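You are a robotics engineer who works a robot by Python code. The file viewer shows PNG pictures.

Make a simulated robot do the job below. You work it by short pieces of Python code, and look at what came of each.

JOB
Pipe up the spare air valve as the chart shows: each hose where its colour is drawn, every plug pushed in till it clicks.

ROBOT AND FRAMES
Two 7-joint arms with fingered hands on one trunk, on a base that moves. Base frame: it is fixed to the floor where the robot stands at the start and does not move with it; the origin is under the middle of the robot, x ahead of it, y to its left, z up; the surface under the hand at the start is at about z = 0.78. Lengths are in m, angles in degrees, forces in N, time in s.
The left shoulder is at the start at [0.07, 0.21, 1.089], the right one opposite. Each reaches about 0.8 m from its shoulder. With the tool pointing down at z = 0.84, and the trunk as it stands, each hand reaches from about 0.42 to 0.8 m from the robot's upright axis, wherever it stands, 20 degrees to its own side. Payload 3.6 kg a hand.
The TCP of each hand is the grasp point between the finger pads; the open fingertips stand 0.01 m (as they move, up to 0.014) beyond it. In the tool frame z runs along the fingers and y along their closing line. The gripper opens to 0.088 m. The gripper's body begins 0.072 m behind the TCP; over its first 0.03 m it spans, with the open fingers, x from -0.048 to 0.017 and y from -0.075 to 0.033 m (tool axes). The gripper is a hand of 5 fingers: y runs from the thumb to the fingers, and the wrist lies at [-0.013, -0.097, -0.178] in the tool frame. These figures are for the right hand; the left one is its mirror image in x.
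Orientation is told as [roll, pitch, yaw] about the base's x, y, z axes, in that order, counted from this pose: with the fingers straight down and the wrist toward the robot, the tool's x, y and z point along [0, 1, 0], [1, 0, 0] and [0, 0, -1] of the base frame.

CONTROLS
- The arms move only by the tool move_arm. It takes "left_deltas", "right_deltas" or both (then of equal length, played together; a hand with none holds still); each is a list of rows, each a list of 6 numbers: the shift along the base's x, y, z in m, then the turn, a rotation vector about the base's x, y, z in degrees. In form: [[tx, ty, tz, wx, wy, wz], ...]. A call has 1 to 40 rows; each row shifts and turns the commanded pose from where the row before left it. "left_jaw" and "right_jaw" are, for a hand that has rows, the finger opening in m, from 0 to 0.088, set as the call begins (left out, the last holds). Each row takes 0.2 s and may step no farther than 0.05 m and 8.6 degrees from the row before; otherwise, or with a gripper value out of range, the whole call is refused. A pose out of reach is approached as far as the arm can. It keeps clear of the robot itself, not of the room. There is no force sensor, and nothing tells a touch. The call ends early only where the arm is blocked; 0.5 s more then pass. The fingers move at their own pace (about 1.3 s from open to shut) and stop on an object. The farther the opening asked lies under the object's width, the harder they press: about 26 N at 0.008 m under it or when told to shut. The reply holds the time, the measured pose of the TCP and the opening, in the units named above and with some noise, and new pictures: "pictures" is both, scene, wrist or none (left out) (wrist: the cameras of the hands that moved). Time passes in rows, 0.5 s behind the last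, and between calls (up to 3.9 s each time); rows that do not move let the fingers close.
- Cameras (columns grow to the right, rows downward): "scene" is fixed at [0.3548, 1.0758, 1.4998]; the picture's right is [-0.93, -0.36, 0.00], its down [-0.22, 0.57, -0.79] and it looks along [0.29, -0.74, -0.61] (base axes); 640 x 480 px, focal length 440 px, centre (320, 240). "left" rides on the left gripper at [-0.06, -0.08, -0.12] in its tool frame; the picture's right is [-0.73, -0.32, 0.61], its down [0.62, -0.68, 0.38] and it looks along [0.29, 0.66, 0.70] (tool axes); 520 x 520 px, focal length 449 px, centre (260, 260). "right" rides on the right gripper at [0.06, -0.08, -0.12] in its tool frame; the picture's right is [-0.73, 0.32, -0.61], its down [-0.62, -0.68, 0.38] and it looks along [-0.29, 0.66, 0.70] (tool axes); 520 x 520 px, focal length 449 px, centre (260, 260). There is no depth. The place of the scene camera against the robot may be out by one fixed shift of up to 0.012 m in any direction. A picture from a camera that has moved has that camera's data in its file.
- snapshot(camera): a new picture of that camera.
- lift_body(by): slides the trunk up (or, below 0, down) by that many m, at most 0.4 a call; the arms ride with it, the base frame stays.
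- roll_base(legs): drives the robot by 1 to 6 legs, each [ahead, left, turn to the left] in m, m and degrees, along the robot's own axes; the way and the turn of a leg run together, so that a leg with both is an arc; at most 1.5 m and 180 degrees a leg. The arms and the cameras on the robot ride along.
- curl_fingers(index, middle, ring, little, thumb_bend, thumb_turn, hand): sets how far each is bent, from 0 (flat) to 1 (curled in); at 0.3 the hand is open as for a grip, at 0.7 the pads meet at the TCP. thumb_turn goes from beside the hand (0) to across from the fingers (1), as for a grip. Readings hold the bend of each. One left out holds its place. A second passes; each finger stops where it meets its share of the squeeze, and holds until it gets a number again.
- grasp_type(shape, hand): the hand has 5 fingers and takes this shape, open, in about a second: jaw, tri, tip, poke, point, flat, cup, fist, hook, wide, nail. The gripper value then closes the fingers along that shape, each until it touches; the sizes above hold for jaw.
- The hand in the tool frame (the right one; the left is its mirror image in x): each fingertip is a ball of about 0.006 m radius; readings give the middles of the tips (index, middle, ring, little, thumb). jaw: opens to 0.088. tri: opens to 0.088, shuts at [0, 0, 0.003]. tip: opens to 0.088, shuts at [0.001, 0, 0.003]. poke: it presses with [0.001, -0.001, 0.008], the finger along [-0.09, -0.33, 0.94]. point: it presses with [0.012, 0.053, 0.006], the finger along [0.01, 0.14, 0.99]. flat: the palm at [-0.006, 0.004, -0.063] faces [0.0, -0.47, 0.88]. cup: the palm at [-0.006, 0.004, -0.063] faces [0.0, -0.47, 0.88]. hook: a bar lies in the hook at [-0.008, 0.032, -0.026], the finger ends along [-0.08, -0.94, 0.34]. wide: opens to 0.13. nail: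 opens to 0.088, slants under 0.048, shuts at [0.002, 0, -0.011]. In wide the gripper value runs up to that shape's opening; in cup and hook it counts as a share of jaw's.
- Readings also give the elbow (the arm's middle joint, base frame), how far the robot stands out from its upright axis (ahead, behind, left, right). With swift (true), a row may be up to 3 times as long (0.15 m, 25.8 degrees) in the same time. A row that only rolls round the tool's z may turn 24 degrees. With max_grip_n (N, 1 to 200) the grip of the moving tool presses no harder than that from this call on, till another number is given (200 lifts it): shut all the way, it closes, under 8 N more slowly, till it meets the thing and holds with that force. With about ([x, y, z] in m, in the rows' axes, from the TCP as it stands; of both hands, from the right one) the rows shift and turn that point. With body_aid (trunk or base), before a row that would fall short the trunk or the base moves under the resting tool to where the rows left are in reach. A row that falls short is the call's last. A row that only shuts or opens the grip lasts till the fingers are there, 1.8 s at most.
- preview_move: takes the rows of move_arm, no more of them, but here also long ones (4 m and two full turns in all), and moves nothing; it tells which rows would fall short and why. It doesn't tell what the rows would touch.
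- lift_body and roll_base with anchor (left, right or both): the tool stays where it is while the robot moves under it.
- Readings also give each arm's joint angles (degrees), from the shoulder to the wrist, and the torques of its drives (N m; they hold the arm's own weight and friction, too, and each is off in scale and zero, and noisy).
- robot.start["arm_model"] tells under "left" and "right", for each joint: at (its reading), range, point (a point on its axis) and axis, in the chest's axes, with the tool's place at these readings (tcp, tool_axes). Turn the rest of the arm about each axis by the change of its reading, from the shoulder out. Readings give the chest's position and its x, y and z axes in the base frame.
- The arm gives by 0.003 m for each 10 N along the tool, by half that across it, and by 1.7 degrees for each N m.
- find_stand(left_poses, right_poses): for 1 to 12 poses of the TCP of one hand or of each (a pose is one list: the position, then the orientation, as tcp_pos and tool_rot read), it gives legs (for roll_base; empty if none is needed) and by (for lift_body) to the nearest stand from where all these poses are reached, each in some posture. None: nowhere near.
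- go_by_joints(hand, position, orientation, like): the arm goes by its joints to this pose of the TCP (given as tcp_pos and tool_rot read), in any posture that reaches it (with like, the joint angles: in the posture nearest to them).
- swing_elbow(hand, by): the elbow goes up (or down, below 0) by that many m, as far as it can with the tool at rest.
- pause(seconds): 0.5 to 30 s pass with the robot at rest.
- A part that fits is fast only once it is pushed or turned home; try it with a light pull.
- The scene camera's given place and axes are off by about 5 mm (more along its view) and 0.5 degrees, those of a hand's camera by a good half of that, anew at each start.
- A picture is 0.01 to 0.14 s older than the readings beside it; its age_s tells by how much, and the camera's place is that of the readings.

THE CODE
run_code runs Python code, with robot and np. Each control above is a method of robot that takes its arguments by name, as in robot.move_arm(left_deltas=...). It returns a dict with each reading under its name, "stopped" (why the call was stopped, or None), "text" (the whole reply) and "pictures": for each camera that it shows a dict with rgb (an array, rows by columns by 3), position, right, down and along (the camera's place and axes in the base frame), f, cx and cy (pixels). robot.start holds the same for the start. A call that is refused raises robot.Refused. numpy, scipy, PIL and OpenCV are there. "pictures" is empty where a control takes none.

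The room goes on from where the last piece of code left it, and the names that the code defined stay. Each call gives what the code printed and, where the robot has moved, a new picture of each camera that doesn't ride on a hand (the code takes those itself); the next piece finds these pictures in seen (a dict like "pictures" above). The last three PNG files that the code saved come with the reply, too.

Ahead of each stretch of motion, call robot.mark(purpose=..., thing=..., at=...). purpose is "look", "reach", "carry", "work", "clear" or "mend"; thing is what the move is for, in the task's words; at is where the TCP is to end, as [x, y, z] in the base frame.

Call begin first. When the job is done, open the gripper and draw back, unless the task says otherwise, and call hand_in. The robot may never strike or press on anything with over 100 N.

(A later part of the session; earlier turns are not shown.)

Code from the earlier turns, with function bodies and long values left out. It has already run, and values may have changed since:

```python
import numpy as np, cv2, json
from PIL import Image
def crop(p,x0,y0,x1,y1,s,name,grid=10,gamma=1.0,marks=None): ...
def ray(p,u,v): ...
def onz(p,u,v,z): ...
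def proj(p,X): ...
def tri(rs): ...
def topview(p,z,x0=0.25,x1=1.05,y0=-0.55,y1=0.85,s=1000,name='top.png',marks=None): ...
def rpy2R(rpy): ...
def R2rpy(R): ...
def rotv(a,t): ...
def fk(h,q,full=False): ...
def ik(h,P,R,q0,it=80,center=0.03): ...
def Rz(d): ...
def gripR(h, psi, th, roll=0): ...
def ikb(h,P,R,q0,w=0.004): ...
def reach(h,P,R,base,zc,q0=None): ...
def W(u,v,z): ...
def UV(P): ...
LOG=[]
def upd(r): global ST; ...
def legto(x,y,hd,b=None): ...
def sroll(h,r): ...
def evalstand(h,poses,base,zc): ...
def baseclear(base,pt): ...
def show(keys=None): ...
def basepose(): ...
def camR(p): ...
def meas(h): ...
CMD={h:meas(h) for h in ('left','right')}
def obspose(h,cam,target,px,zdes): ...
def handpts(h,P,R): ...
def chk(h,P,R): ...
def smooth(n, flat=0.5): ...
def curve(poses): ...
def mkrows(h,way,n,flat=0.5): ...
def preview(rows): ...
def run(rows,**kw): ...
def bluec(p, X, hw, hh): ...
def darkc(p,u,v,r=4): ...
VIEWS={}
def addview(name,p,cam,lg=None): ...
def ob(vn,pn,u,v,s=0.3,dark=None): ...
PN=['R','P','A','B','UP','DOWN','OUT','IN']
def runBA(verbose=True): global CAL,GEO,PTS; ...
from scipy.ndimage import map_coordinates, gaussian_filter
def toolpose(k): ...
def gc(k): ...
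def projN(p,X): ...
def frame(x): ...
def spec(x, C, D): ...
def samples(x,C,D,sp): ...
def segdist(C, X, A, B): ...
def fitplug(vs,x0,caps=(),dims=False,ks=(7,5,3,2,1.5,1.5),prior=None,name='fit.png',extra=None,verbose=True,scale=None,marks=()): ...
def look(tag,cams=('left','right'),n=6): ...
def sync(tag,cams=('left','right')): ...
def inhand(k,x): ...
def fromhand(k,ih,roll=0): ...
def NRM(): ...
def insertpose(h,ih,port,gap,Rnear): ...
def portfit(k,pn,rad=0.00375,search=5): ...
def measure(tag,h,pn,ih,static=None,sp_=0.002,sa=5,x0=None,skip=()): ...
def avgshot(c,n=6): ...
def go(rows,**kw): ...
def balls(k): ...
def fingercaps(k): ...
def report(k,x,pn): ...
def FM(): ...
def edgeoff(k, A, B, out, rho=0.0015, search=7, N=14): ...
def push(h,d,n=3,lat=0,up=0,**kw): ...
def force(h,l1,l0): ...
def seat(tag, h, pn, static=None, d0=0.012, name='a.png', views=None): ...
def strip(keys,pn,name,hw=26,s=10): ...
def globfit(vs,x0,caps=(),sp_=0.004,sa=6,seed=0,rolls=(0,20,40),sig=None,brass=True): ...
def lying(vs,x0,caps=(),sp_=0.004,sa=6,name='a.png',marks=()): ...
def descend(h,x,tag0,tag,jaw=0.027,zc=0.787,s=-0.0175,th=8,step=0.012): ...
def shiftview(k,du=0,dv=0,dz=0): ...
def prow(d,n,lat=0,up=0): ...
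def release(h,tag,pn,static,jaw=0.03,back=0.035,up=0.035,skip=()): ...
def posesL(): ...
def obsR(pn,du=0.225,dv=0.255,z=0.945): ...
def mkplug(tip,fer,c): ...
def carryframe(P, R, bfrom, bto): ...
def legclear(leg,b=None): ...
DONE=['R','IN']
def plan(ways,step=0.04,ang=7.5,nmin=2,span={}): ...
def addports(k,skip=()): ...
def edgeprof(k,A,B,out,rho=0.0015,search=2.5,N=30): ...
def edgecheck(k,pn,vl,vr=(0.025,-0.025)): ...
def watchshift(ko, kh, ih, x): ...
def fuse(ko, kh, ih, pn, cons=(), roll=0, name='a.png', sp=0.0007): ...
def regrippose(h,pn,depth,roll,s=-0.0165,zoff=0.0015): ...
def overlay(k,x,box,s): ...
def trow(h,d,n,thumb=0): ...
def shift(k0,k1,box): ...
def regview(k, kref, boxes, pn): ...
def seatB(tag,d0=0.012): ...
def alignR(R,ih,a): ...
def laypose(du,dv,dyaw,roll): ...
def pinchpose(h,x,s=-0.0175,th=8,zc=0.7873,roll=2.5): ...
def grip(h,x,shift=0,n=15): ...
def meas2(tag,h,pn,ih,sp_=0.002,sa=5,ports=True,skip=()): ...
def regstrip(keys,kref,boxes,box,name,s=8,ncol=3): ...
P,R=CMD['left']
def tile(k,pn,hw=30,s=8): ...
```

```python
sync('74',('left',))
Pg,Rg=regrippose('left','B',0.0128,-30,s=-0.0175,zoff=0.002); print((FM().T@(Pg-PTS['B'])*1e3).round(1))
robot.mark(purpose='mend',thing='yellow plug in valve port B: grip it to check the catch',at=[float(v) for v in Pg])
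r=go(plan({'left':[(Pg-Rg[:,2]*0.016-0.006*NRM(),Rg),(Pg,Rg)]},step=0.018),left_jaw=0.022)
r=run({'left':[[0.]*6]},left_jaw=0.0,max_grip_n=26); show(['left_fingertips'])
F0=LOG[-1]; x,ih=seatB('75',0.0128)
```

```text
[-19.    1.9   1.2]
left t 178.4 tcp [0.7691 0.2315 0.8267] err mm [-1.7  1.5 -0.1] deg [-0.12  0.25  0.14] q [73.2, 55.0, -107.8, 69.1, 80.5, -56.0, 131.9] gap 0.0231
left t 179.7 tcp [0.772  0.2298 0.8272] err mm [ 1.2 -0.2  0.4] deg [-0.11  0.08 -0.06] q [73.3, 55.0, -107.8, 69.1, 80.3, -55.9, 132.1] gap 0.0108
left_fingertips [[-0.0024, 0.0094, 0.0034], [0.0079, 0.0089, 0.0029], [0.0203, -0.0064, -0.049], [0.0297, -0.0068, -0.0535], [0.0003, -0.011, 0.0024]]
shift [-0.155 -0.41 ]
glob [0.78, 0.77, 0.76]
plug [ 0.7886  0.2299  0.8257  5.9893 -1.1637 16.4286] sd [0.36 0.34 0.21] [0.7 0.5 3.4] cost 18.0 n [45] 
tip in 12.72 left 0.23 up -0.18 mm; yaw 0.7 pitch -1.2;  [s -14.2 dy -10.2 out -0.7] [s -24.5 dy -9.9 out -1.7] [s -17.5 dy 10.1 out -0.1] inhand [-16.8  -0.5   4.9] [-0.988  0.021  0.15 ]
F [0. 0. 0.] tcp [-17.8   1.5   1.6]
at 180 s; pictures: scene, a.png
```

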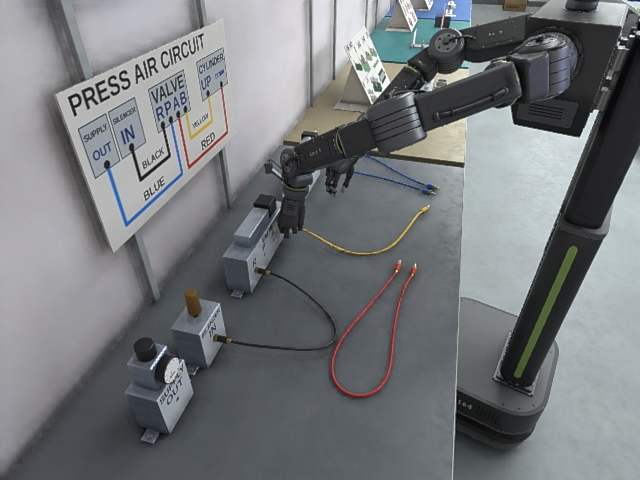

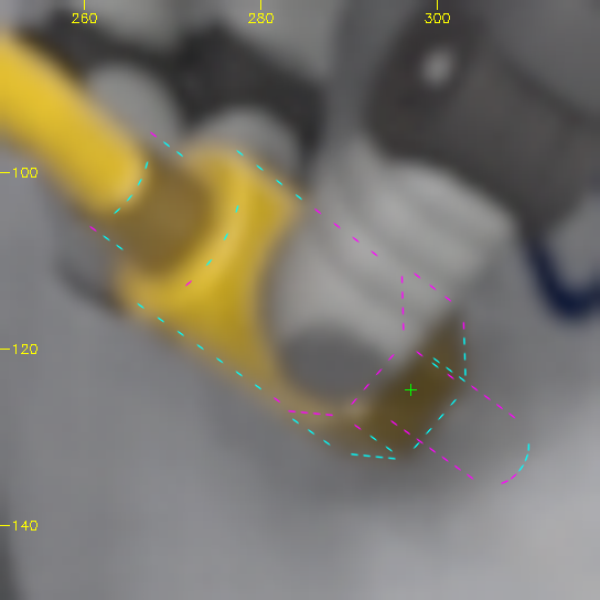

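```python
robot.mark(purpose='work',thing='yellow plug in valve port B: pull check',at=[float(v) for v in CMD['left'][0]-NRM()*0.009])
r=run({'left':trow('left',-0.009,4)}); show(['left_fingertips','left_bend'])
x,ih=seatB('76',0.011)
```

```text
left t 181.1 tcp [0.7622 0.2299 0.828 ] err mm [0.4 0.7 1.2] deg [ 0.02 -0.26  0.14] q [73.7, 56.2, -109.4, 71.8, 79.4, -54.7, 134.1] gap 0.0054
left_fingertips [[-0.0094, 0.0082, 0.0026], [0.0057, 0.0061, 0.002], [0.0214, -0.0045, -0.054], [0.03, -0.0047, -0.0587], [-0.0061, -0.0122, 0.0023]]
left_bend [0.67, 0.7, 1.0, 1.0, 0.64, 0.98]
shift [0.14  0.375]
glob [0.82, 0.81, 0.79]
plug [ 0.7882  0.2299  0.8256  1.7359  0.4684 11.8608] sd [0.37 0.29 0.21] [0.8 0.7 3.6] cost 22.5 n [52] 
tip in 12.35 left -0.75 up 0.14 mm; yaw -3.6 pitch 0.5;  [s -17.2 dy -8.7 out 1.5] [s -32.0 dy -5.8 out -0.4] [s -19.3 dy 11.8 out 1.4] inhand [-25.5  -1.5   6.9] [-0.984 -0.057  0.166]
F [ 0.3 -0.4 -0. ] tcp [-27.5   2.5   2.4]
at 181 s; pictures: scene, a.png
```

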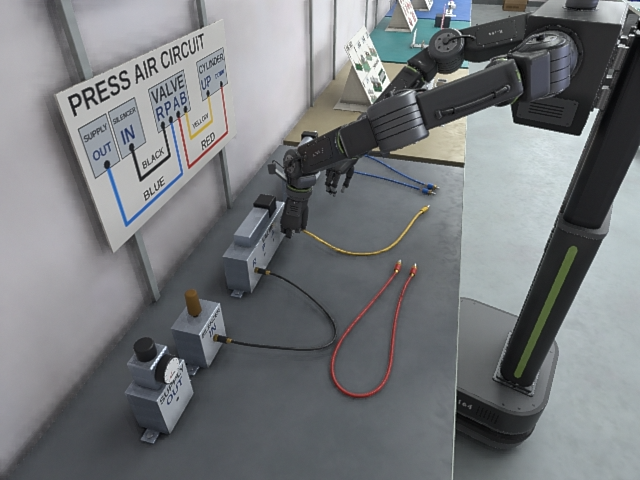

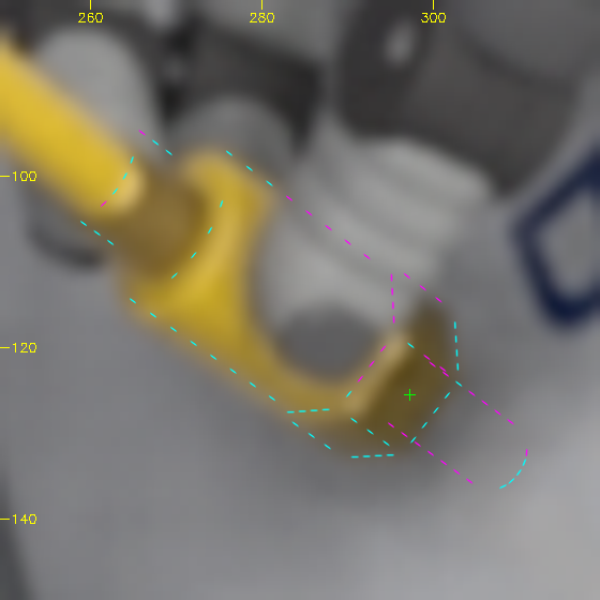

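```python
robot.mark(purpose='mend',thing='yellow plug in valve port B: grip it to check the catch',at=[float(v) for v in CMD['left'][0]+NRM()*0.0075])
r=run({'left':[[0.]*6]+prow(0.0075,2)},left_jaw=0.025)
r=run({'left':[[0.]*6]},left_jaw=0.0,max_grip_n=22); show(['left_fingertips','left_bend'])
F0=LOG[-1]; x,ih=seatB('77',0.0128)
```

```text
left t 182.8 tcp [0.7682 0.2297 0.8276] err mm [-1.1 -0.2  0.8] deg [-0.11  0.08  0.04] q [73.4, 55.0, -108.8, 69.3, 80.7, -55.0, 132.3] gap 0.0246
left t 184.5 tcp [0.7695 0.2303 0.8275] err mm [0.2 0.4 0.7] deg [-0.09 -0.1  -0.06] q [73.4, 55.0, -108.8, 69.4, 80.5, -55.0, 132.5] gap 0.0077
left_fingertips [[-0.0023, 0.0084, 0.003], [0.0083, 0.01, 0.0032], [0.0205, -0.0054, -0.0508], [0.0294, -0.0059, -0.0573], [-0.0007, -0.0108, 0.0024]]
left_bend [0.67, 0.67, 0.99, 1.0, 0.66, 1.0]
shift [ 0.06 -0.52]
glob [0.78, 0.77, 0.76]
plug [0.788  0.2298 0.8253 3.5001 1.514  9.55  ] sd [0.39 0.36 0.25] [0.8 0.7 3.9] cost 22.3 n [52] 
tip in 12.15 left -0.47 up 0.03 mm; yaw -1.8 pitch 1.5;  [s -16.6 dy -8.2 out 0.7] [s -27.1 dy -9.4 out -0.9] [s -17.5 dy 11.0 out 1.2] inhand [-18.3  -0.5   5.9] [-0.99  -0.039  0.133]
F [0. 0. 0.] tcp [-20.2   2.2   1.9]
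at 184 s; pictures: scene, a.png
```

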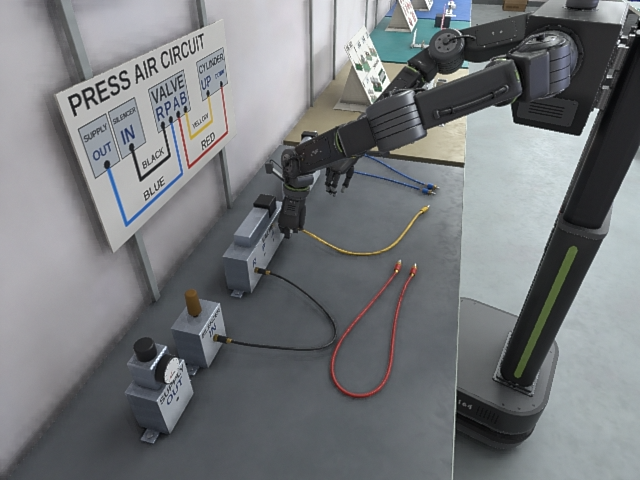

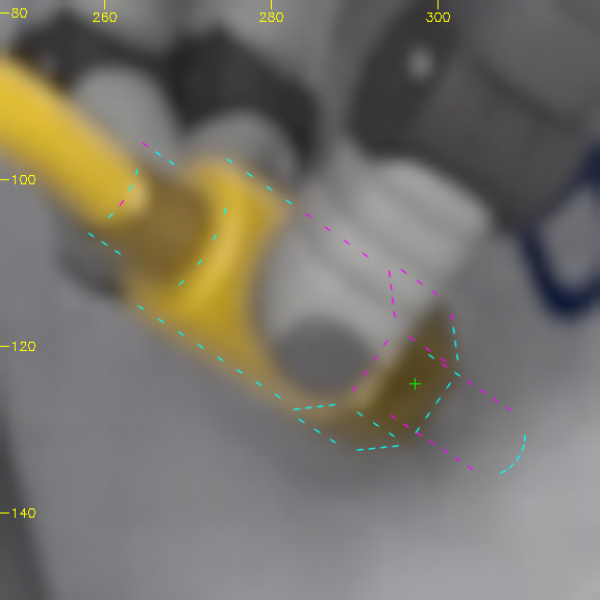

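```python
for i in range(len(LOG)-11,len(LOG)):
    l=LOG[i]; print(i,l['time_s'],(FM().T@(np.array(l['left_tcp_pos'])-PTS['B'])*1e3).round(1),l['left_tool_rot'],l['left_finger_gap'],(np.array(l['left_fingertips'])[[0,1,4]]*1e3).round(1).tolist(),l['left_bend'],l['left_joint torques'])
Image.fromarray(np.hstack([crop(VIEWS[k]['p'],220,0,360,150,4,None,gamma=0.6) for k in('R53','R75','R77')])).save('b.png')
Image.fromarray(np.hstack([crop(VIEWS[k]['p'],150,200,350,400,3,None,gamma=0.6,grid=20) for k in('L53','L75','L77')])).save('c.png')
```

```text
79 168.1 [-13.5   1.5   2.1] [-8.9, 30.1, 94.4] 0.0062 [[-9.1, 9.9, 2.9], [10.0, 9.5, 3.0], [4.9, -9.9, 1.8]] [0.66, 0.66, 1.0, 1.0, 0.67, 1.0] [13.71, -0.52, 5.06, 1.08, 0.15, 0.66, -0.18]
80 170.4 [-23.1  -0.5   2.2] [-8.8, 30.1, 94.3] 0.0178 [[-8.3, 15.6, 3.5], [7.9, 15.3, 3.7], [1.3, -16.3, 1.5]] [0.61, 0.61, 0.95, 0.97, 0.61, 1.0] [12.95, 2.58, 4.35, -0.37, -0.24, -0.08, -0.02]
81 171.8 [-23.2   0.7   2.1] [-8.7, 30.0, 94.3] 0.0044 [[-9.1, 11.5, 3.5], [8.6, 8.6, 3.2], [-1.1, -9.3, 1.8]] [0.64, 0.69, 0.99, 1.0, 0.67, 1.0] [14.23, 0.96, 5.42, -0.43, -0.13, 0.48, -0.08]
82 173.2 [-21.8   0.8   2.6] [-7.7, 30.0, 94.8] 0.0044 [[-6.2, 11.1, 3.5], [9.1, 8.0, 2.6], [2.0, -9.1, 2.4]] [0.65, 0.69, 1.0, 1.0, 0.67, 1.0] [26.37, -0.96, 13.37, -5.66, -2.62, 5.42, 0.66]
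83 174.7 [-24.7  -1.1   2.6] [-9.0, 30.2, 94.1] 0.0039 [[-6.5, 11.0, 4.2], [7.1, 7.1, 3.4], [-1.7, -8.9, 2.1]] [0.63, 0.69, 1.0, 1.0, 0.67, 1.0] [7.73, 1.96, 1.24, 2.86, 1.16, -1.54, -0.4]
84 177.1 [-62.3  16.   31.6] [-8.9, 30.1, 94.2] 0.0312 [[-6.8, 21.3, 2.7], [6.9, 21.3, 3.5], [0.0, -22.2, 1.8]] [0.56, 0.57, 0.95, 0.96, 0.55, 1.0] [11.41, 2.27, 4.97, 0.09, -0.12, -0.11, -0.09]
85 178.4 [-20.5   3.5   1.1] [-7.7, 30.1, 95.6] 0.0231 [[-8.0, 17.6, 2.4], [6.9, 17.4, 2.5], [0.9, -18.0, 2.3]] [0.6, 0.6, 0.95, 0.96, 0.59, 1.0] [12.26, 2.11, 4.15, -0.24, -0.24, 0.05, -0.04]
86 179.7 [-17.8   1.5   1.6] [-7.9, 30.1, 95.3] 0.0108 [[-2.4, 9.4, 3.4], [7.9, 8.9, 2.9], [0.3, -11.0, 2.4]] [0.68, 0.68, 0.97, 0.98, 0.64, 1.0] [10.6, 2.63, 2.74, -0.07, 0.25, -0.86, -0.14]
87 181.1 [-27.5   2.5   2.4] [-8.3, 30.0, 95.3] 0.0054 [[-9.4, 8.2, 2.6], [5.7, 6.1, 2.0], [-6.1, -12.2, 2.3]] [0.67, 0.7, 1.0, 1.0, 0.64, 0.98] [10.31, 2.67, 3.14, 0.23, 0.2, -0.76, -0.2]
88 182.8 [-21.6   1.8   2. ] [-7.9, 30.1, 95.4] 0.0246 [[-7.4, 17.7, 2.5], [6.4, 19.0, 2.7], [-0.3, -19.4, 2.6]] [0.58, 0.58, 0.95, 0.97, 0.59, 1.0] [12.37, 2.16, 4.29, -0.72, -0.22, 0.03, -0.07]
89 184.5 [-20.2   2.2   1.9] [-8.1, 30.1, 95.2] 0.0077 [[-2.3, 8.4, 3.0], [8.3, 10.0, 3.2], [-0.7, -10.8, 2.4]] [0.67, 0.67, 0.99, 1.0, 0.66, 1.0] [10.97, 2.87, 2.88, 0.41, 0.1, -0.52, -0.09]
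at 184 s; pictures: b.png, c.png
```

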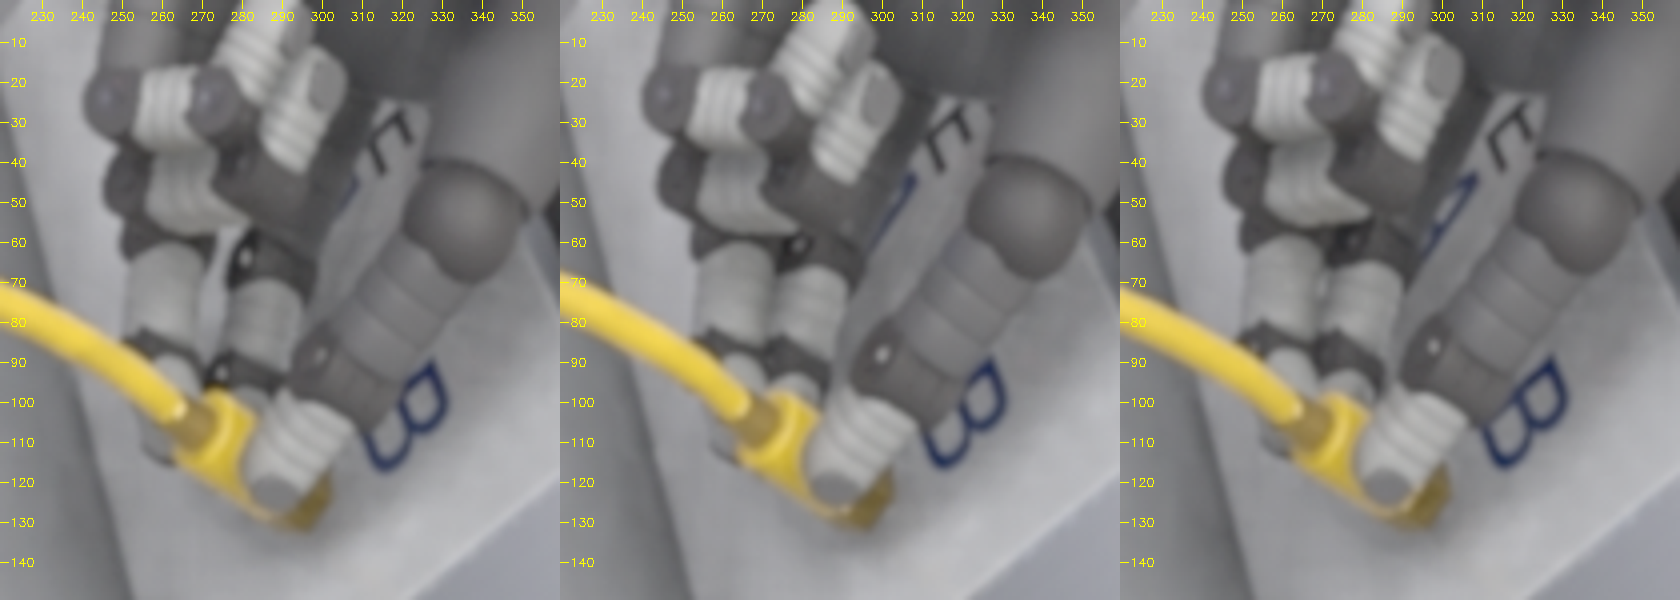

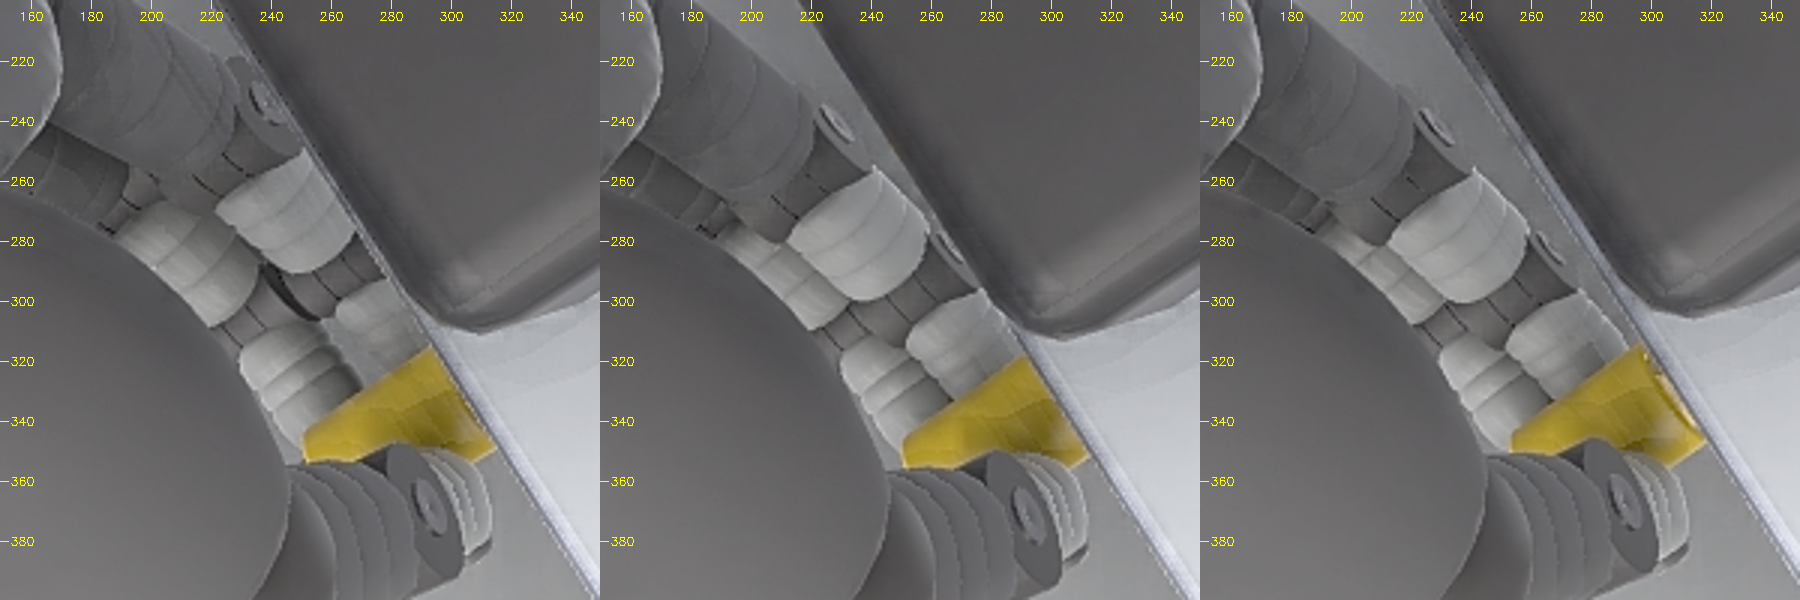

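```python
F0=LOG[88]
robot.mark(purpose='work',thing='yellow plug in valve port B: press till it clicks',at=[float(v) for v in CMD['left'][0]+NRM()*0.014])
r=run({'left':trow('left',0.014,5,thumb=0.002)}); show(['left_fingertips','left_bend'])
x,ih=seatB('78',0.0135)
```

```text
left t 185.9 tcp [0.7745 0.2314 0.8276] err mm [-8.9  1.9 -0.2] deg [ 0.04  0.61 -0.16] q [72.7, 52.8, -107.9, 64.9, 82.6, -55.9, 129.4] gap 0.0062
left_fingertips [[-0.0053, 0.009, 0.0027], [0.0083, 0.01, 0.0032], [0.0207, -0.0043, -0.0553], [0.0309, -0.0049, -0.0588], [0.0038, -0.0098, 0.0025]]
left_bend [0.67, 0.67, 1.0, 1.0, 0.66, 1.0]
shift [0.455 2.19 ]
glob [0.84, 0.83, 0.82]
plug [ 0.7889  0.2299  0.8255  3.9236 -0.493  10.5001] sd [0.3  0.3  0.19] [0.6 0.5 3.5] cost 17.6 n [47] 
tip in 13.03 left -0.34 up -0.22 mm; yaw -1.4 pitch -0.5;  [s -9.2 dy -11.5 out 1.9] [s -22.6 dy -12.2 out -0.6] [s -17.8 dy 7.5 out 0.8] inhand [-13.8  -2.7   6. ] [-0.988 -0.022  0.15 ]
F [16.9 -1.4  0.5] tcp [-15.2   2.9   2. ]
at 186 s; pictures: scene, a.png
```

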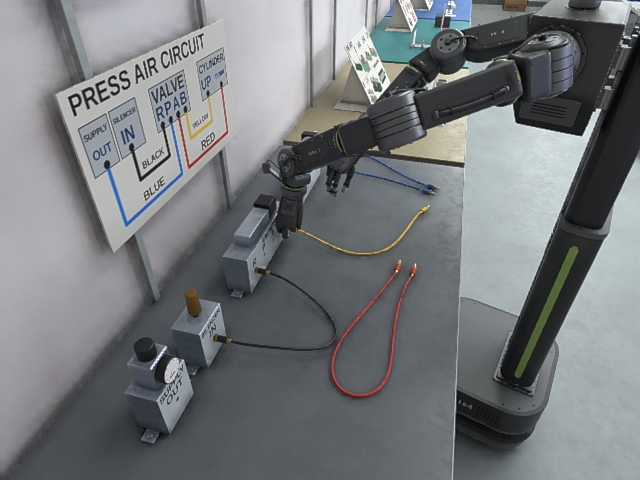

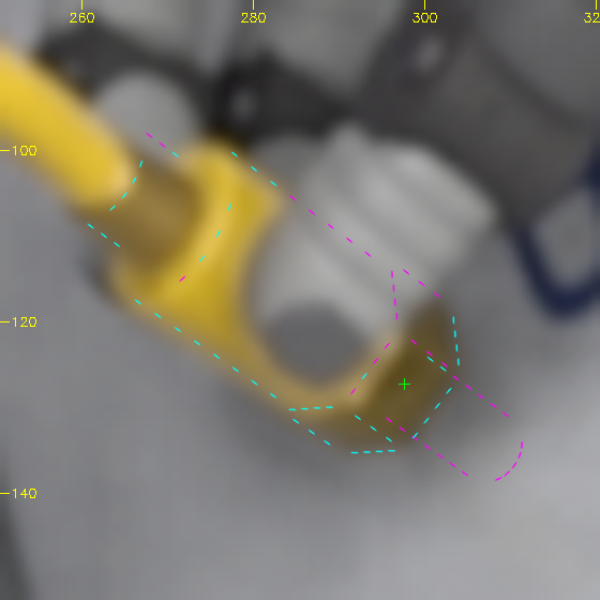

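```python
robot.mark(purpose='work',thing='yellow plug in valve port B: pull check',at=[float(v) for v in CMD['left'][0]-NRM()*0.0195])
r=run({'left':trow('left',-0.0195,6,thumb=-0.002)}); show(['left_fingertips','left_bend'])
x,ih=seatB('79',0.011)
```

```text
left t 187.7 tcp [0.7673 0.231  0.8279] err mm [3.5 1.6 1.1] deg [-0.07 -0.35  0.19] q [73.1, 56.0, -108.2, 71.0, 79.3, -55.0, 133.6] gap 0.0066
left_fingertips [[-0.0061, 0.0089, 0.0039], [0.0104, 0.0074, 0.0016], [0.0207, -0.0043, -0.0553], [0.0309, -0.0049, -0.0588], [-0.0001, -0.0102, 0.0022]]
left_bend [0.67, 0.69, 1.0, 1.0, 0.66, 1.0]
shift [-0.43  -0.735]
glob [0.84, 0.83, 0.8]
plug [ 0.7871  0.2297  0.8247  4.1951 -0.3519  9.0386] sd [0.37 0.33 0.24] [0.7 0.5 3.3] cost 28.1 n [52] 
tip in 11.19 left -0.26 up -0.94 mm; yaw -1.1 pitch -0.4;  [s -14.0 dy -10.0 out 1.5] [s -30.7 dy -8.3 out 1.1] [s -20.0 dy 9.2 out 2.2] inhand [-19.6  -1.3   7.6] [-0.987 -0.013  0.161]
F [-10.7   0.5  -1.4] tcp [-22.4   3.1   2.3]
at 188 s; pictures: scene, a.png
```

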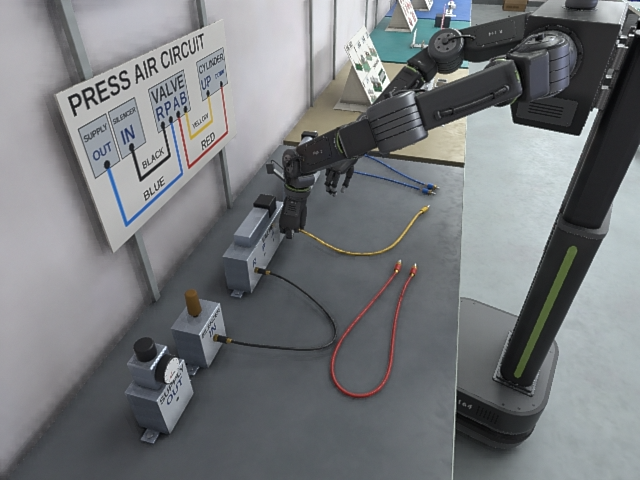

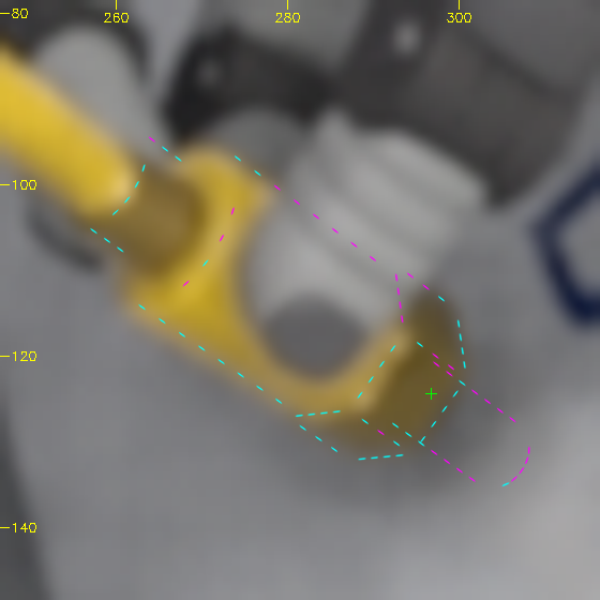

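```python
robot.mark(purpose='mend',thing='yellow plug: draw it clear of port B',at=[float(v) for v in CMD['left'][0]-NRM()*0.002])
r=run({'left':trow('left',-0.0018,1)}); show(['left_fingertips','left_bend'])
x,ih=seatB('80',0.009)
```

```text
left t 188.6 tcp [0.7615 0.2305 0.8271] err mm [-0.5  1.3  0.3] deg [ 0.01 -0.09  0.24] q [73.1, 56.3, -108.3, 71.7, 79.1, -55.3, 134.0] gap 0.0042
left_fingertips [[-0.0104, 0.0085, 0.0038], [0.0079, 0.0067, 0.0027], [0.0207, -0.0043, -0.0553], [0.0309, -0.0049, -0.0588], [-0.005, -0.0109, 0.0025]]
left_bend [0.66, 0.7, 1.0, 1.0, 0.66, 0.99]
shift [0.4  0.01]
glob [0.86, 0.85, 0.84]
plug [ 0.7877  0.2298  0.8244  3.4587 -0.9513  6.974 ] sd [0.45 0.34 0.29] [1.  0.6 3.6] cost 32.2 n [56] 
tip in 11.83 left -0.44 up -1.38 mm; yaw -1.9 pitch -1.0;  [s -16.1 dy -10.2 out 1.6] [s -34.3 dy -8.0 out -0.4] [s -21.2 dy 9.3 out 2.0] inhand [-25.8  -2.    8.2] [-0.985 -0.022  0.172]
F [-3.4 -1.7  0.1] tcp [-28.2   3.2   1.5]
at 189 s; pictures: scene, a.png
```

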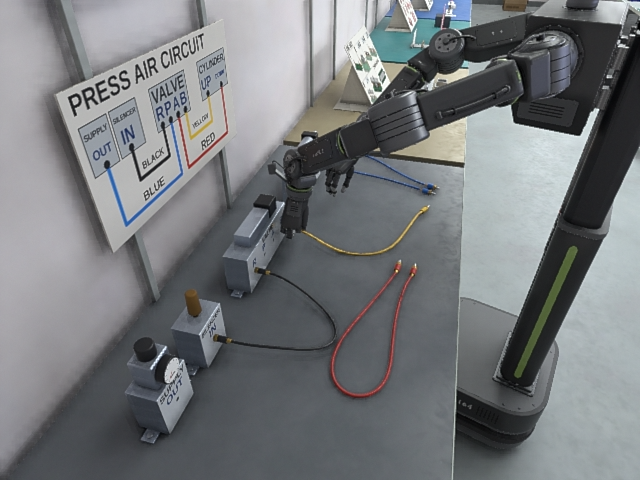

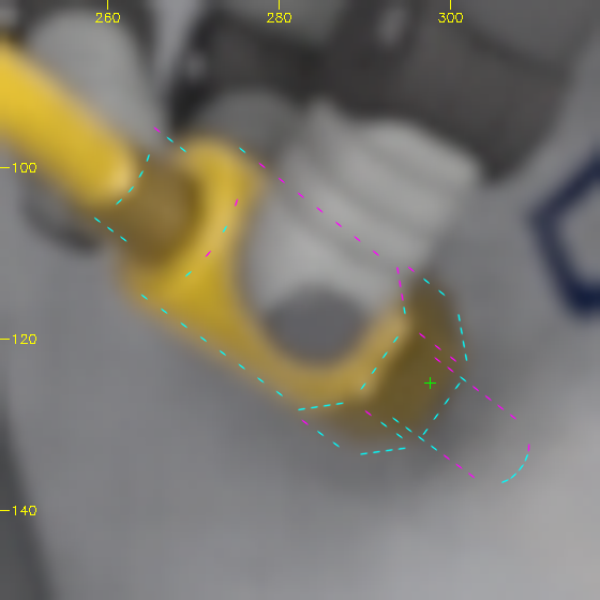

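```python
ks=['L57','L60','L71','L73','L76','L77','L79','L80']
t=[]
for k in ks:
    u=projN(gc(k),PTS['B']-0.010*NRM())[0].round().astype(int); a=crop(VIEWS[k]['p'],u[0]-40,u[1]-40,u[0]+40,u[1]+40,5,None,gamma=0.6,grid=20,marks=projN(gc(k),PTS['B'])); cv2.putText(a,k,(200,380),0,1,(255,0,0),2); t.append(a)
Image.fromarray(np.vstack([np.hstack(t[:4]),np.hstack(t[4:])])).save('b.png')
for k in ks:
    o='R'+k[1:]
    g=globfit([o,k],np.r_[PTS['B']-NRM()*0.002,GEO[1],0,0],caps=fingercaps(k),sp_=0.001,sa=2)
    xs=fitplug([o,k],g,caps=fingercaps(k),name=None,ks=(2.5,2,1.5),verbose=False); print(k,end=' '); report(k,xs,'B')
```

```text
glob [1.38, 1.35, 1.34]
L57 tip in 11.22 left 1.00 up -1.41 mm; yaw 1.4 pitch -3.1;  [s -12.1 dy -10.5 out -0.4] [s -28.9 dy -10.0 out -3.5] [s -20.7 dy 9.2 out 0.6] inhand [-21.5   0.1   5.4] [-0.984  0.044  0.175]
glob [1.31, 1.3, 1.28]
L60 tip in 11.48 left 0.42 up -0.64 mm; yaw 2.8 pitch -3.5;  [s -11.3 dy -9.9 out -0.9] [s -24.1 dy -11.3 out -3.9] [s -21.2 dy 9.6 out -0.9] inhand [-18.7   0.9   4.9] [-0.982  0.075  0.173]
glob [1.56, 1.53, 1.53]
L71 tip in 9.93 left 0.21 up -0.29 mm; yaw 0.4 pitch -1.2;  [s -9.3 dy -11.4 out -0.2] [s -26.9 dy -9.0 out -2.7] [s -18.2 dy 9.2 out 0.1] inhand [-18.7   0.4   4.8] [-0.987  0.032  0.158]
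glob [1.44, 1.44, 1.41]
L73 tip in 9.18 left -0.52 up -0.06 mm; yaw -0.4 pitch -1.7;  [s -12.9 dy -10.3 out -1.5] [s -26.6 dy -6.8 out -3.1] [s -18.6 dy 9.4 out -0.4] inhand [-19.8   1.1   4.9] [-0.984  0.028  0.174]
glob [1.55, 1.51, 1.5]
L76 tip in 9.67 left 0.90 up 1.40 mm; yaw 2.5 pitch 1.5;  [s -13.6 dy -10.4 out 1.6] [s -28.7 dy -8.7 out 0.7] [s -17.4 dy 9.9 out 1.6] inhand [-23.   -1.9   5.6] [-0.995  0.026  0.099]
glob [1.22, 1.21, 1.2]
L77 tip in 11.47 left -0.92 up 0.51 mm; yaw -1.1 pitch 1.8;  [s -15.9 dy -9.2 out 0.8] [s -26.4 dy -10.5 out -0.7] [s -17.0 dy 10.1 out 1.3] inhand [-17.7  -1.2   5.8] [-0.992 -0.029  0.123]
glob [1.42, 1.41, 1.38]
L79 tip in 8.24 left 0.26 up 0.94 mm; yaw -1.2 pitch 3.5;  [s -11.4 dy -9.6 out 1.0] [s -27.9 dy -7.3 out 1.6] [s -16.6 dy 9.7 out 2.2] inhand [-16.8  -1.3   6.1] [-0.993 -0.048  0.103]
glob [1.58, 1.58, 1.54]
L80 tip in 9.61 left 1.05 up 1.22 mm; yaw 0.4 pitch 3.7;  [s -13.9 dy -10.1 out 1.2] [s -32.2 dy -7.8 out 0.8] [s -18.8 dy 9.5 out 2.1] inhand [-23.8  -2.    6.2] [-0.996 -0.028  0.082]
at 189 s; pictures: b.png
```

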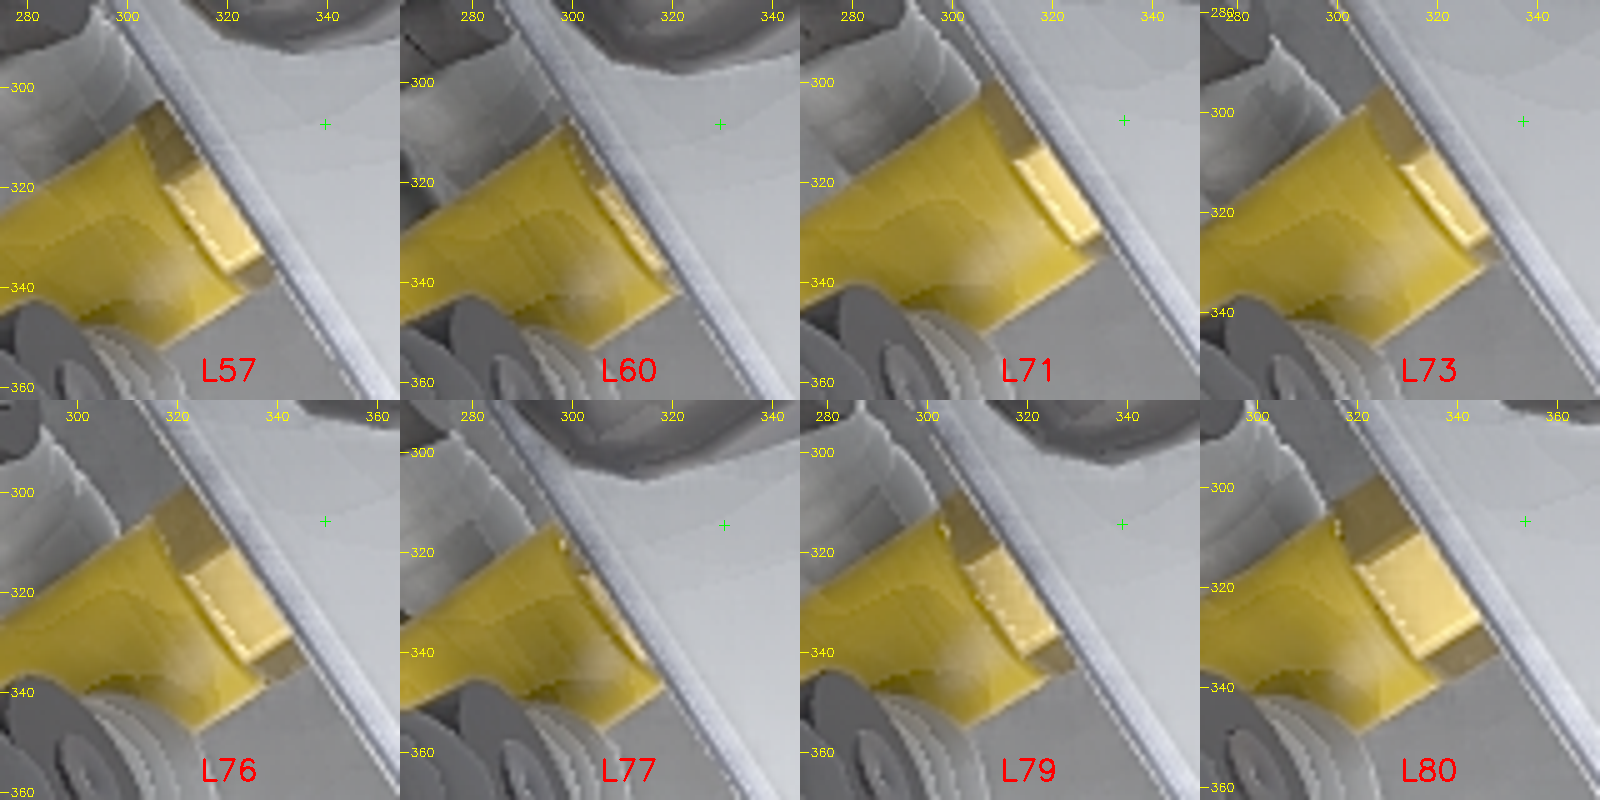

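```python
def blockcaps(pn):
    O=PTS[pn]; F=FM()
    return [(O+F@[u,-0.034,0.049],O+F@[u,0.06,0.049],0.0075) for u in(0.005,0.012,0.02)]
def edgeline(k,pn,vr=(0.012,-0.028),search=4.0,N=40):
    # profile across the block's top front edge, in mm along the face normal at the edge's height
    c=gc(k); im=c['rgb'].astype(float).mean(2); O=PTS[pn]; F=FM(); ss=np.arange(-search,search+.01,0.05)*1e-3; pr=[]
    for v in np.linspace(*vr,N):
        Q=projN(c,O+np.outer(ss,F[:,0])+F@[0,v,0.055])
        if Q.min()<1 or Q.max()>518: continue
        pr.append(map_coordinates(im,[Q[:,1],Q[:,0]],order=3,mode='nearest'))
    return ss*1e3,np.median(pr,0)
import matplotlib
matplotlib.use('Agg')
import matplotlib.pyplot as plt
fig,ax=plt.subplots(figsize=(12,7))
for k in ['L51','L74','L57','L60','L71','L73','L76','L77','L79','L80']:
    s,p=edgeline(k,'B',vr=(-0.012,-0.03)); ax.plot(s,p,label=k)
ax.legend(); ax.grid(); fig.savefig('b.png')
```

```text
Traceback (most recent call last):
  File "code131", line 12, in <module>
    import matplotlib
ModuleNotFoundError: No module named 'matplotlib'
at 189 s; pictures: none, as the robot has not moved
```

```python
def plotlines(d,name,W_=1400,H_=800):
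    a=np.full((H_,W_,3),255,np.uint8); xs=np.concatenate([v[0] for v in d.values()]); ys=np.concatenate([v[1] for v in d.values()])
    fx=lambda x:(x-xs.min())/(np.ptp(xs))*(W_-100)+20; fy=lambda y:H_-20-(y-ys.min())/np.ptp(ys)*(H_-40)
    for x in np.arange(np.ceil(xs.min()),xs.max(),1): cv2.line(a,(int(fx(x)),0),(int(fx(x)),H_),(220,220,220),1); cv2.putText(a,str(x),(int(fx(x)),15),0,0.5,(0,0,0),1)
    rng=np.random.default_rng(3)
    for i,(k,(x,y)) in enumerate(d.items()):
        col=tuple(int(v) for v in cv2.cvtColor(np.uint8([[[i*170//len(d),255,200]]]),cv2.COLOR_HSV2RGB)[0,0])
        cv2.polylines(a,[np.stack([fx(x),fy(y)],1).astype(np.int32)],False,col,2,cv2.LINE_AA); cv2.putText(a,k,(W_-70,30+22*i),0,0.6,col,2)
    Image.fromarray(a).save(name)
plotlines({k:edgeline(k,'B',vr=(-0.012,-0.03)) for k in ['L51','L74','L57','L60','L71','L73','L76','L77','L79','L80']},'b.png')
```

```text
numpy/_core/fromnumeric.py:3860: RuntimeWarning: Mean of empty slice.
  return _methods._mean(a, axis=axis, dtype=dtype,
numpy/_core/_methods.py:144: RuntimeWarning: invalid value encountered in scalar divide
  ret = ret.dtype.type(ret / rcount)
Traceback (most recent call last):
  File "code132", line 10, in <module>
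    plotlines({k:edgeline(k,'B',vr=(-0.012,-0.03)) for k in ['L51','L74','L57','L60','L71','L73','L76','L77','L79','L80']},'b.png')
    ~~~~~~~~~^^^^^^^^^^^^^^^^^^^^^^^^^^^^^^^^^^^^^^^^^^^^^^^^^^^^^^^^^^^^^^^^^^^^^^^^^^^^^^^^^^^^^^^^^^^^^^^^^^^^^^^^^^^^^^^^^^^^^^
  File "code132", line 2, in plotlines
    a=np.full((H_,W_,3),255,np.uint8); xs=np.concatenate([v[0] for v in d.values()]); ys=np.concatenate([v[1] for v in d.values()])
                                                                                         ~~~~~~~~~~~~~~^^^^^^^^^^^^^^^^^^^^^^^^^^^^
ValueError: zero-dimensional arrays cannot be concatenated
at 189 s; pictures: none, as the robot has not moved
```

```python
ks=['L57','L60','L71','L73','L76','L77','L79','L80']
plotlines({k:edgeline(k,'B',vr=(-0.012,-0.03)) for k in ks},'b.png')
for k in ks:
    s,p=edgeline(k,'B',vr=(-0.012,-0.03)); g=gaussian_filter(p,2,order=1,mode='nearest')
    i=[j for j in range(1,len(g)-1) if g[j]>1.0 and g[j]>=g[j-1] and g[j]>g[j+1]]
    print(k,[(round(s[j],2),round(g[j],1)) for j in i],(FM().T@(gc(k)['position']-PTS['B'])*1e3).round(1))
```

```text
L57 [(np.float64(0.5), np.float64(10.6)), (np.float64(1.1), np.float64(15.1)), (np.float64(1.55), np.float64(4.7)), (np.float64(1.85), np.float64(1.3)), (np.float64(2.5), np.float64(1.6))] [ 16.7  -2.5 154.2]
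L60 [(np.float64(0.95), np.float64(9.3)), (np.float64(1.5), np.float64(13.5)), (np.float64(1.95), np.float64(4.3)), (np.float64(2.3), np.float64(1.3)), (np.float64(2.9), np.float64(1.3))] [ 18.6  -3.3 155.6]
L71 [(np.float64(2.15), np.float64(11.3)), (np.float64(2.75), np.float64(15.2)), (np.float64(3.2), np.float64(3.8)), (np.float64(3.55), np.float64(1.9))] [ 16.3  -3.6 155.1]
L73 [(np.float64(0.75), np.float64(13.2)), (np.float64(1.35), np.float64(15.8)), (np.float64(1.85), np.float64(3.6)), (np.float64(2.15), np.float64(2.1)), (np.float64(2.8), np.float64(1.4))] [ 13.8  -4.5 155.8]
L76 [(np.float64(0.6), np.float64(12.8)), (np.float64(1.2), np.float64(15.3)), (np.float64(1.65), np.float64(4.1)), (np.float64(2.0), np.float64(2.6)), (np.float64(2.65), np.float64(1.6))] [ 13.   -1.2 155. ]
L77 [(np.float64(0.95), np.float64(6.6)), (np.float64(1.5), np.float64(14.3)), (np.float64(1.95), np.float64(5.0)), (np.float64(2.25), np.float64(1.1)), (np.float64(2.85), np.float64(1.6))] [ 20.4  -2.4 155.1]
L79 [(np.float64(0.95), np.float64(10.2)), (np.float64(1.55), np.float64(14.3)), (np.float64(2.0), np.float64(4.6)), (np.float64(2.3), np.float64(1.6)), (np.float64(2.9), np.float64(1.4))] [ 17.2  -0.7 155.6]
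L80 [(np.float64(0.4), np.float64(13.0)), (np.float64(1.05), np.float64(16.5)), (np.float64(1.5), np.float64(3.7)), (np.float64(1.85), np.float64(2.1)), (np.float64(2.5), np.float64(1.4))] [ 12.5  -0.4 154.6]
at 189 s; pictures: b.png
```

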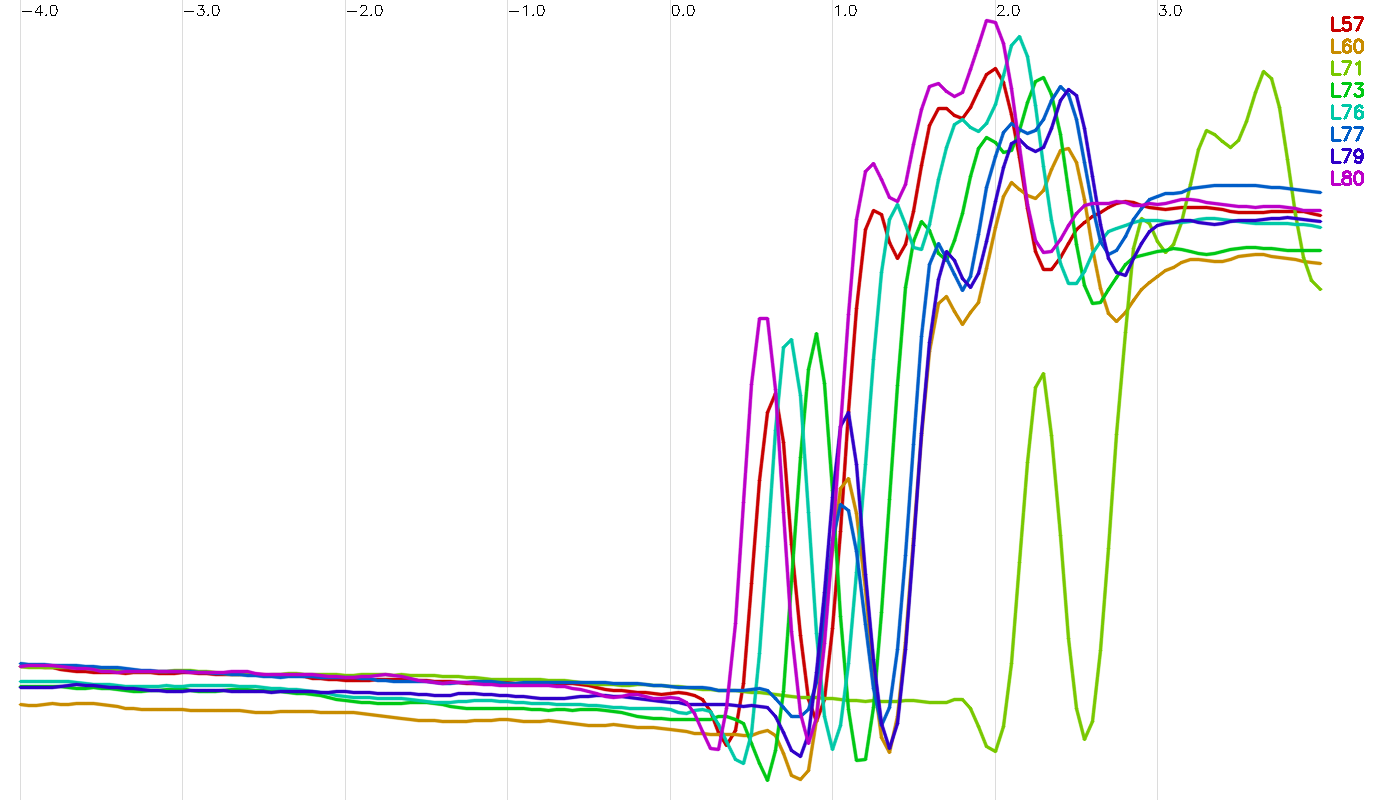

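```python
def edgefix(k,pn,vr=(-0.012,-0.03),ref=0.25):
    s,p=edgeline(k,pn,vr=vr); g=gaussian_filter(p,2,order=1,mode='nearest')
    i=[j for j in range(1,len(g)-1) if g[j]>0.3*g.max() and g[j]>=g[j-1] and g[j]>g[j+1]][0]
    VIEWS[k]['P']=VIEWS[k]['P']-NRM()*(s[i]-ref)*1e-3; return round(s[i]-ref,2)
for k in ['L57','L60','L71','L73','L76','L77','L79','L80']:
    e=edgefix(k,'B'); o='R'+k[1:]; caps=fingercaps(k)+blockcaps('B')
    g=globfit([o,k],np.r_[PTS['B']-NRM()*0.002,GEO[1],0,0],caps=caps,sp_=0.0012,sa=2)
    xs=fitplug([o,k],g,caps=caps,name='a.png' if k=='L80' else 'b.png' if k=='L73' else None,ks=(2.5,2,1.5),verbose=False); print(k,e,end=' '); report(k,xs,'B')
```

```text
glob [1.82, 1.81, 1.79]
L57 0.25 tip in 10.86 left -0.26 up -2.09 mm; yaw -0.5 pitch -4.0;  [s -12.2 dy -10.7 out -0.1] [s -29.0 dy -9.9 out -3.6] [s -20.4 dy 9.2 out 0.8] inhand [-21.3  -0.3   6.1] [-0.979  0.023  0.205]
glob [1.75, 1.74, 1.74]
L60 0.7 tip in 11.59 left -0.45 up -1.00 mm; yaw 1.2 pitch -3.8;  [s -12.3 dy -9.9 out -0.8] [s -25.1 dy -11.1 out -4.0] [s -21.7 dy 9.8 out -0.9] inhand [-19.4   0.6   5.5] [-0.98   0.052  0.192]
glob [1.85, 1.85, 1.85]
L71 1.9 tip in 13.15 left 0.32 up -0.42 mm; yaw 0.1 pitch -1.1;  [s -14.5 dy -11.2 out -0.2] [s -32.1 dy -8.7 out -2.7] [s -23.2 dy 9.4 out 0.1] inhand [-23.8   0.7   5.6] [-0.987  0.028  0.159]
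glob [1.89, 1.89, 1.88]
L73 0.5 tip in 13.95 left 1.17 up -0.69 mm; yaw 2.1 pitch -1.0;  [s -18.0 dy -9.6 out -1.0] [s -31.7 dy -6.5 out -2.1] [s -24.2 dy 9.9 out 0.2] inhand [-25.    2.5   5.8] [-0.988  0.06   0.143]
glob [1.81, 1.8, 1.79]
L76 0.35 tip in 12.34 left -0.69 up -0.48 mm; yaw -0.7 pitch -1.7;  [s -16.9 dy -10.3 out 1.8] [s -31.9 dy -8.3 out -0.2] [s -20.3 dy 10.1 out 1.5] inhand [-25.8  -2.    7.4] [-0.985  0.006  0.173]
glob [1.45, 1.45, 1.44]
L77 0.7 tip in 11.52 left -0.46 up 0.11 mm; yaw -0.1 pitch 0.9;  [s -16.4 dy -9.2 out 0.9] [s -26.9 dy -10.8 out -0.7] [s -17.9 dy 10.0 out 1.3] inhand [-18.4  -0.9   5.9] [-0.992 -0.007  0.126]
glob [1.84, 1.84, 1.81]
L79 0.7 tip in 11.36 left -0.01 up -0.79 mm; yaw -1.6 pitch 0.4;  [s -15.0 dy -9.4 out 1.4] [s -31.6 dy -7.5 out 1.1] [s -20.7 dy 9.8 out 2.2] inhand [-20.5  -0.9   7.6] [-0.988 -0.026  0.154]
glob [1.84, 1.84, 1.78]
L80 0.15 tip in 11.45 left 0.40 up -0.55 mm; yaw -0.7 pitch 0.8;  [s -15.8 dy -9.9 out 1.6] [s -34.0 dy -7.8 out 0.2] [s -20.9 dy 9.6 out 2.2] inhand [-25.6  -1.7   7.5] [-0.991 -0.02   0.136]
at 189 s; pictures: b.png, a.png
```

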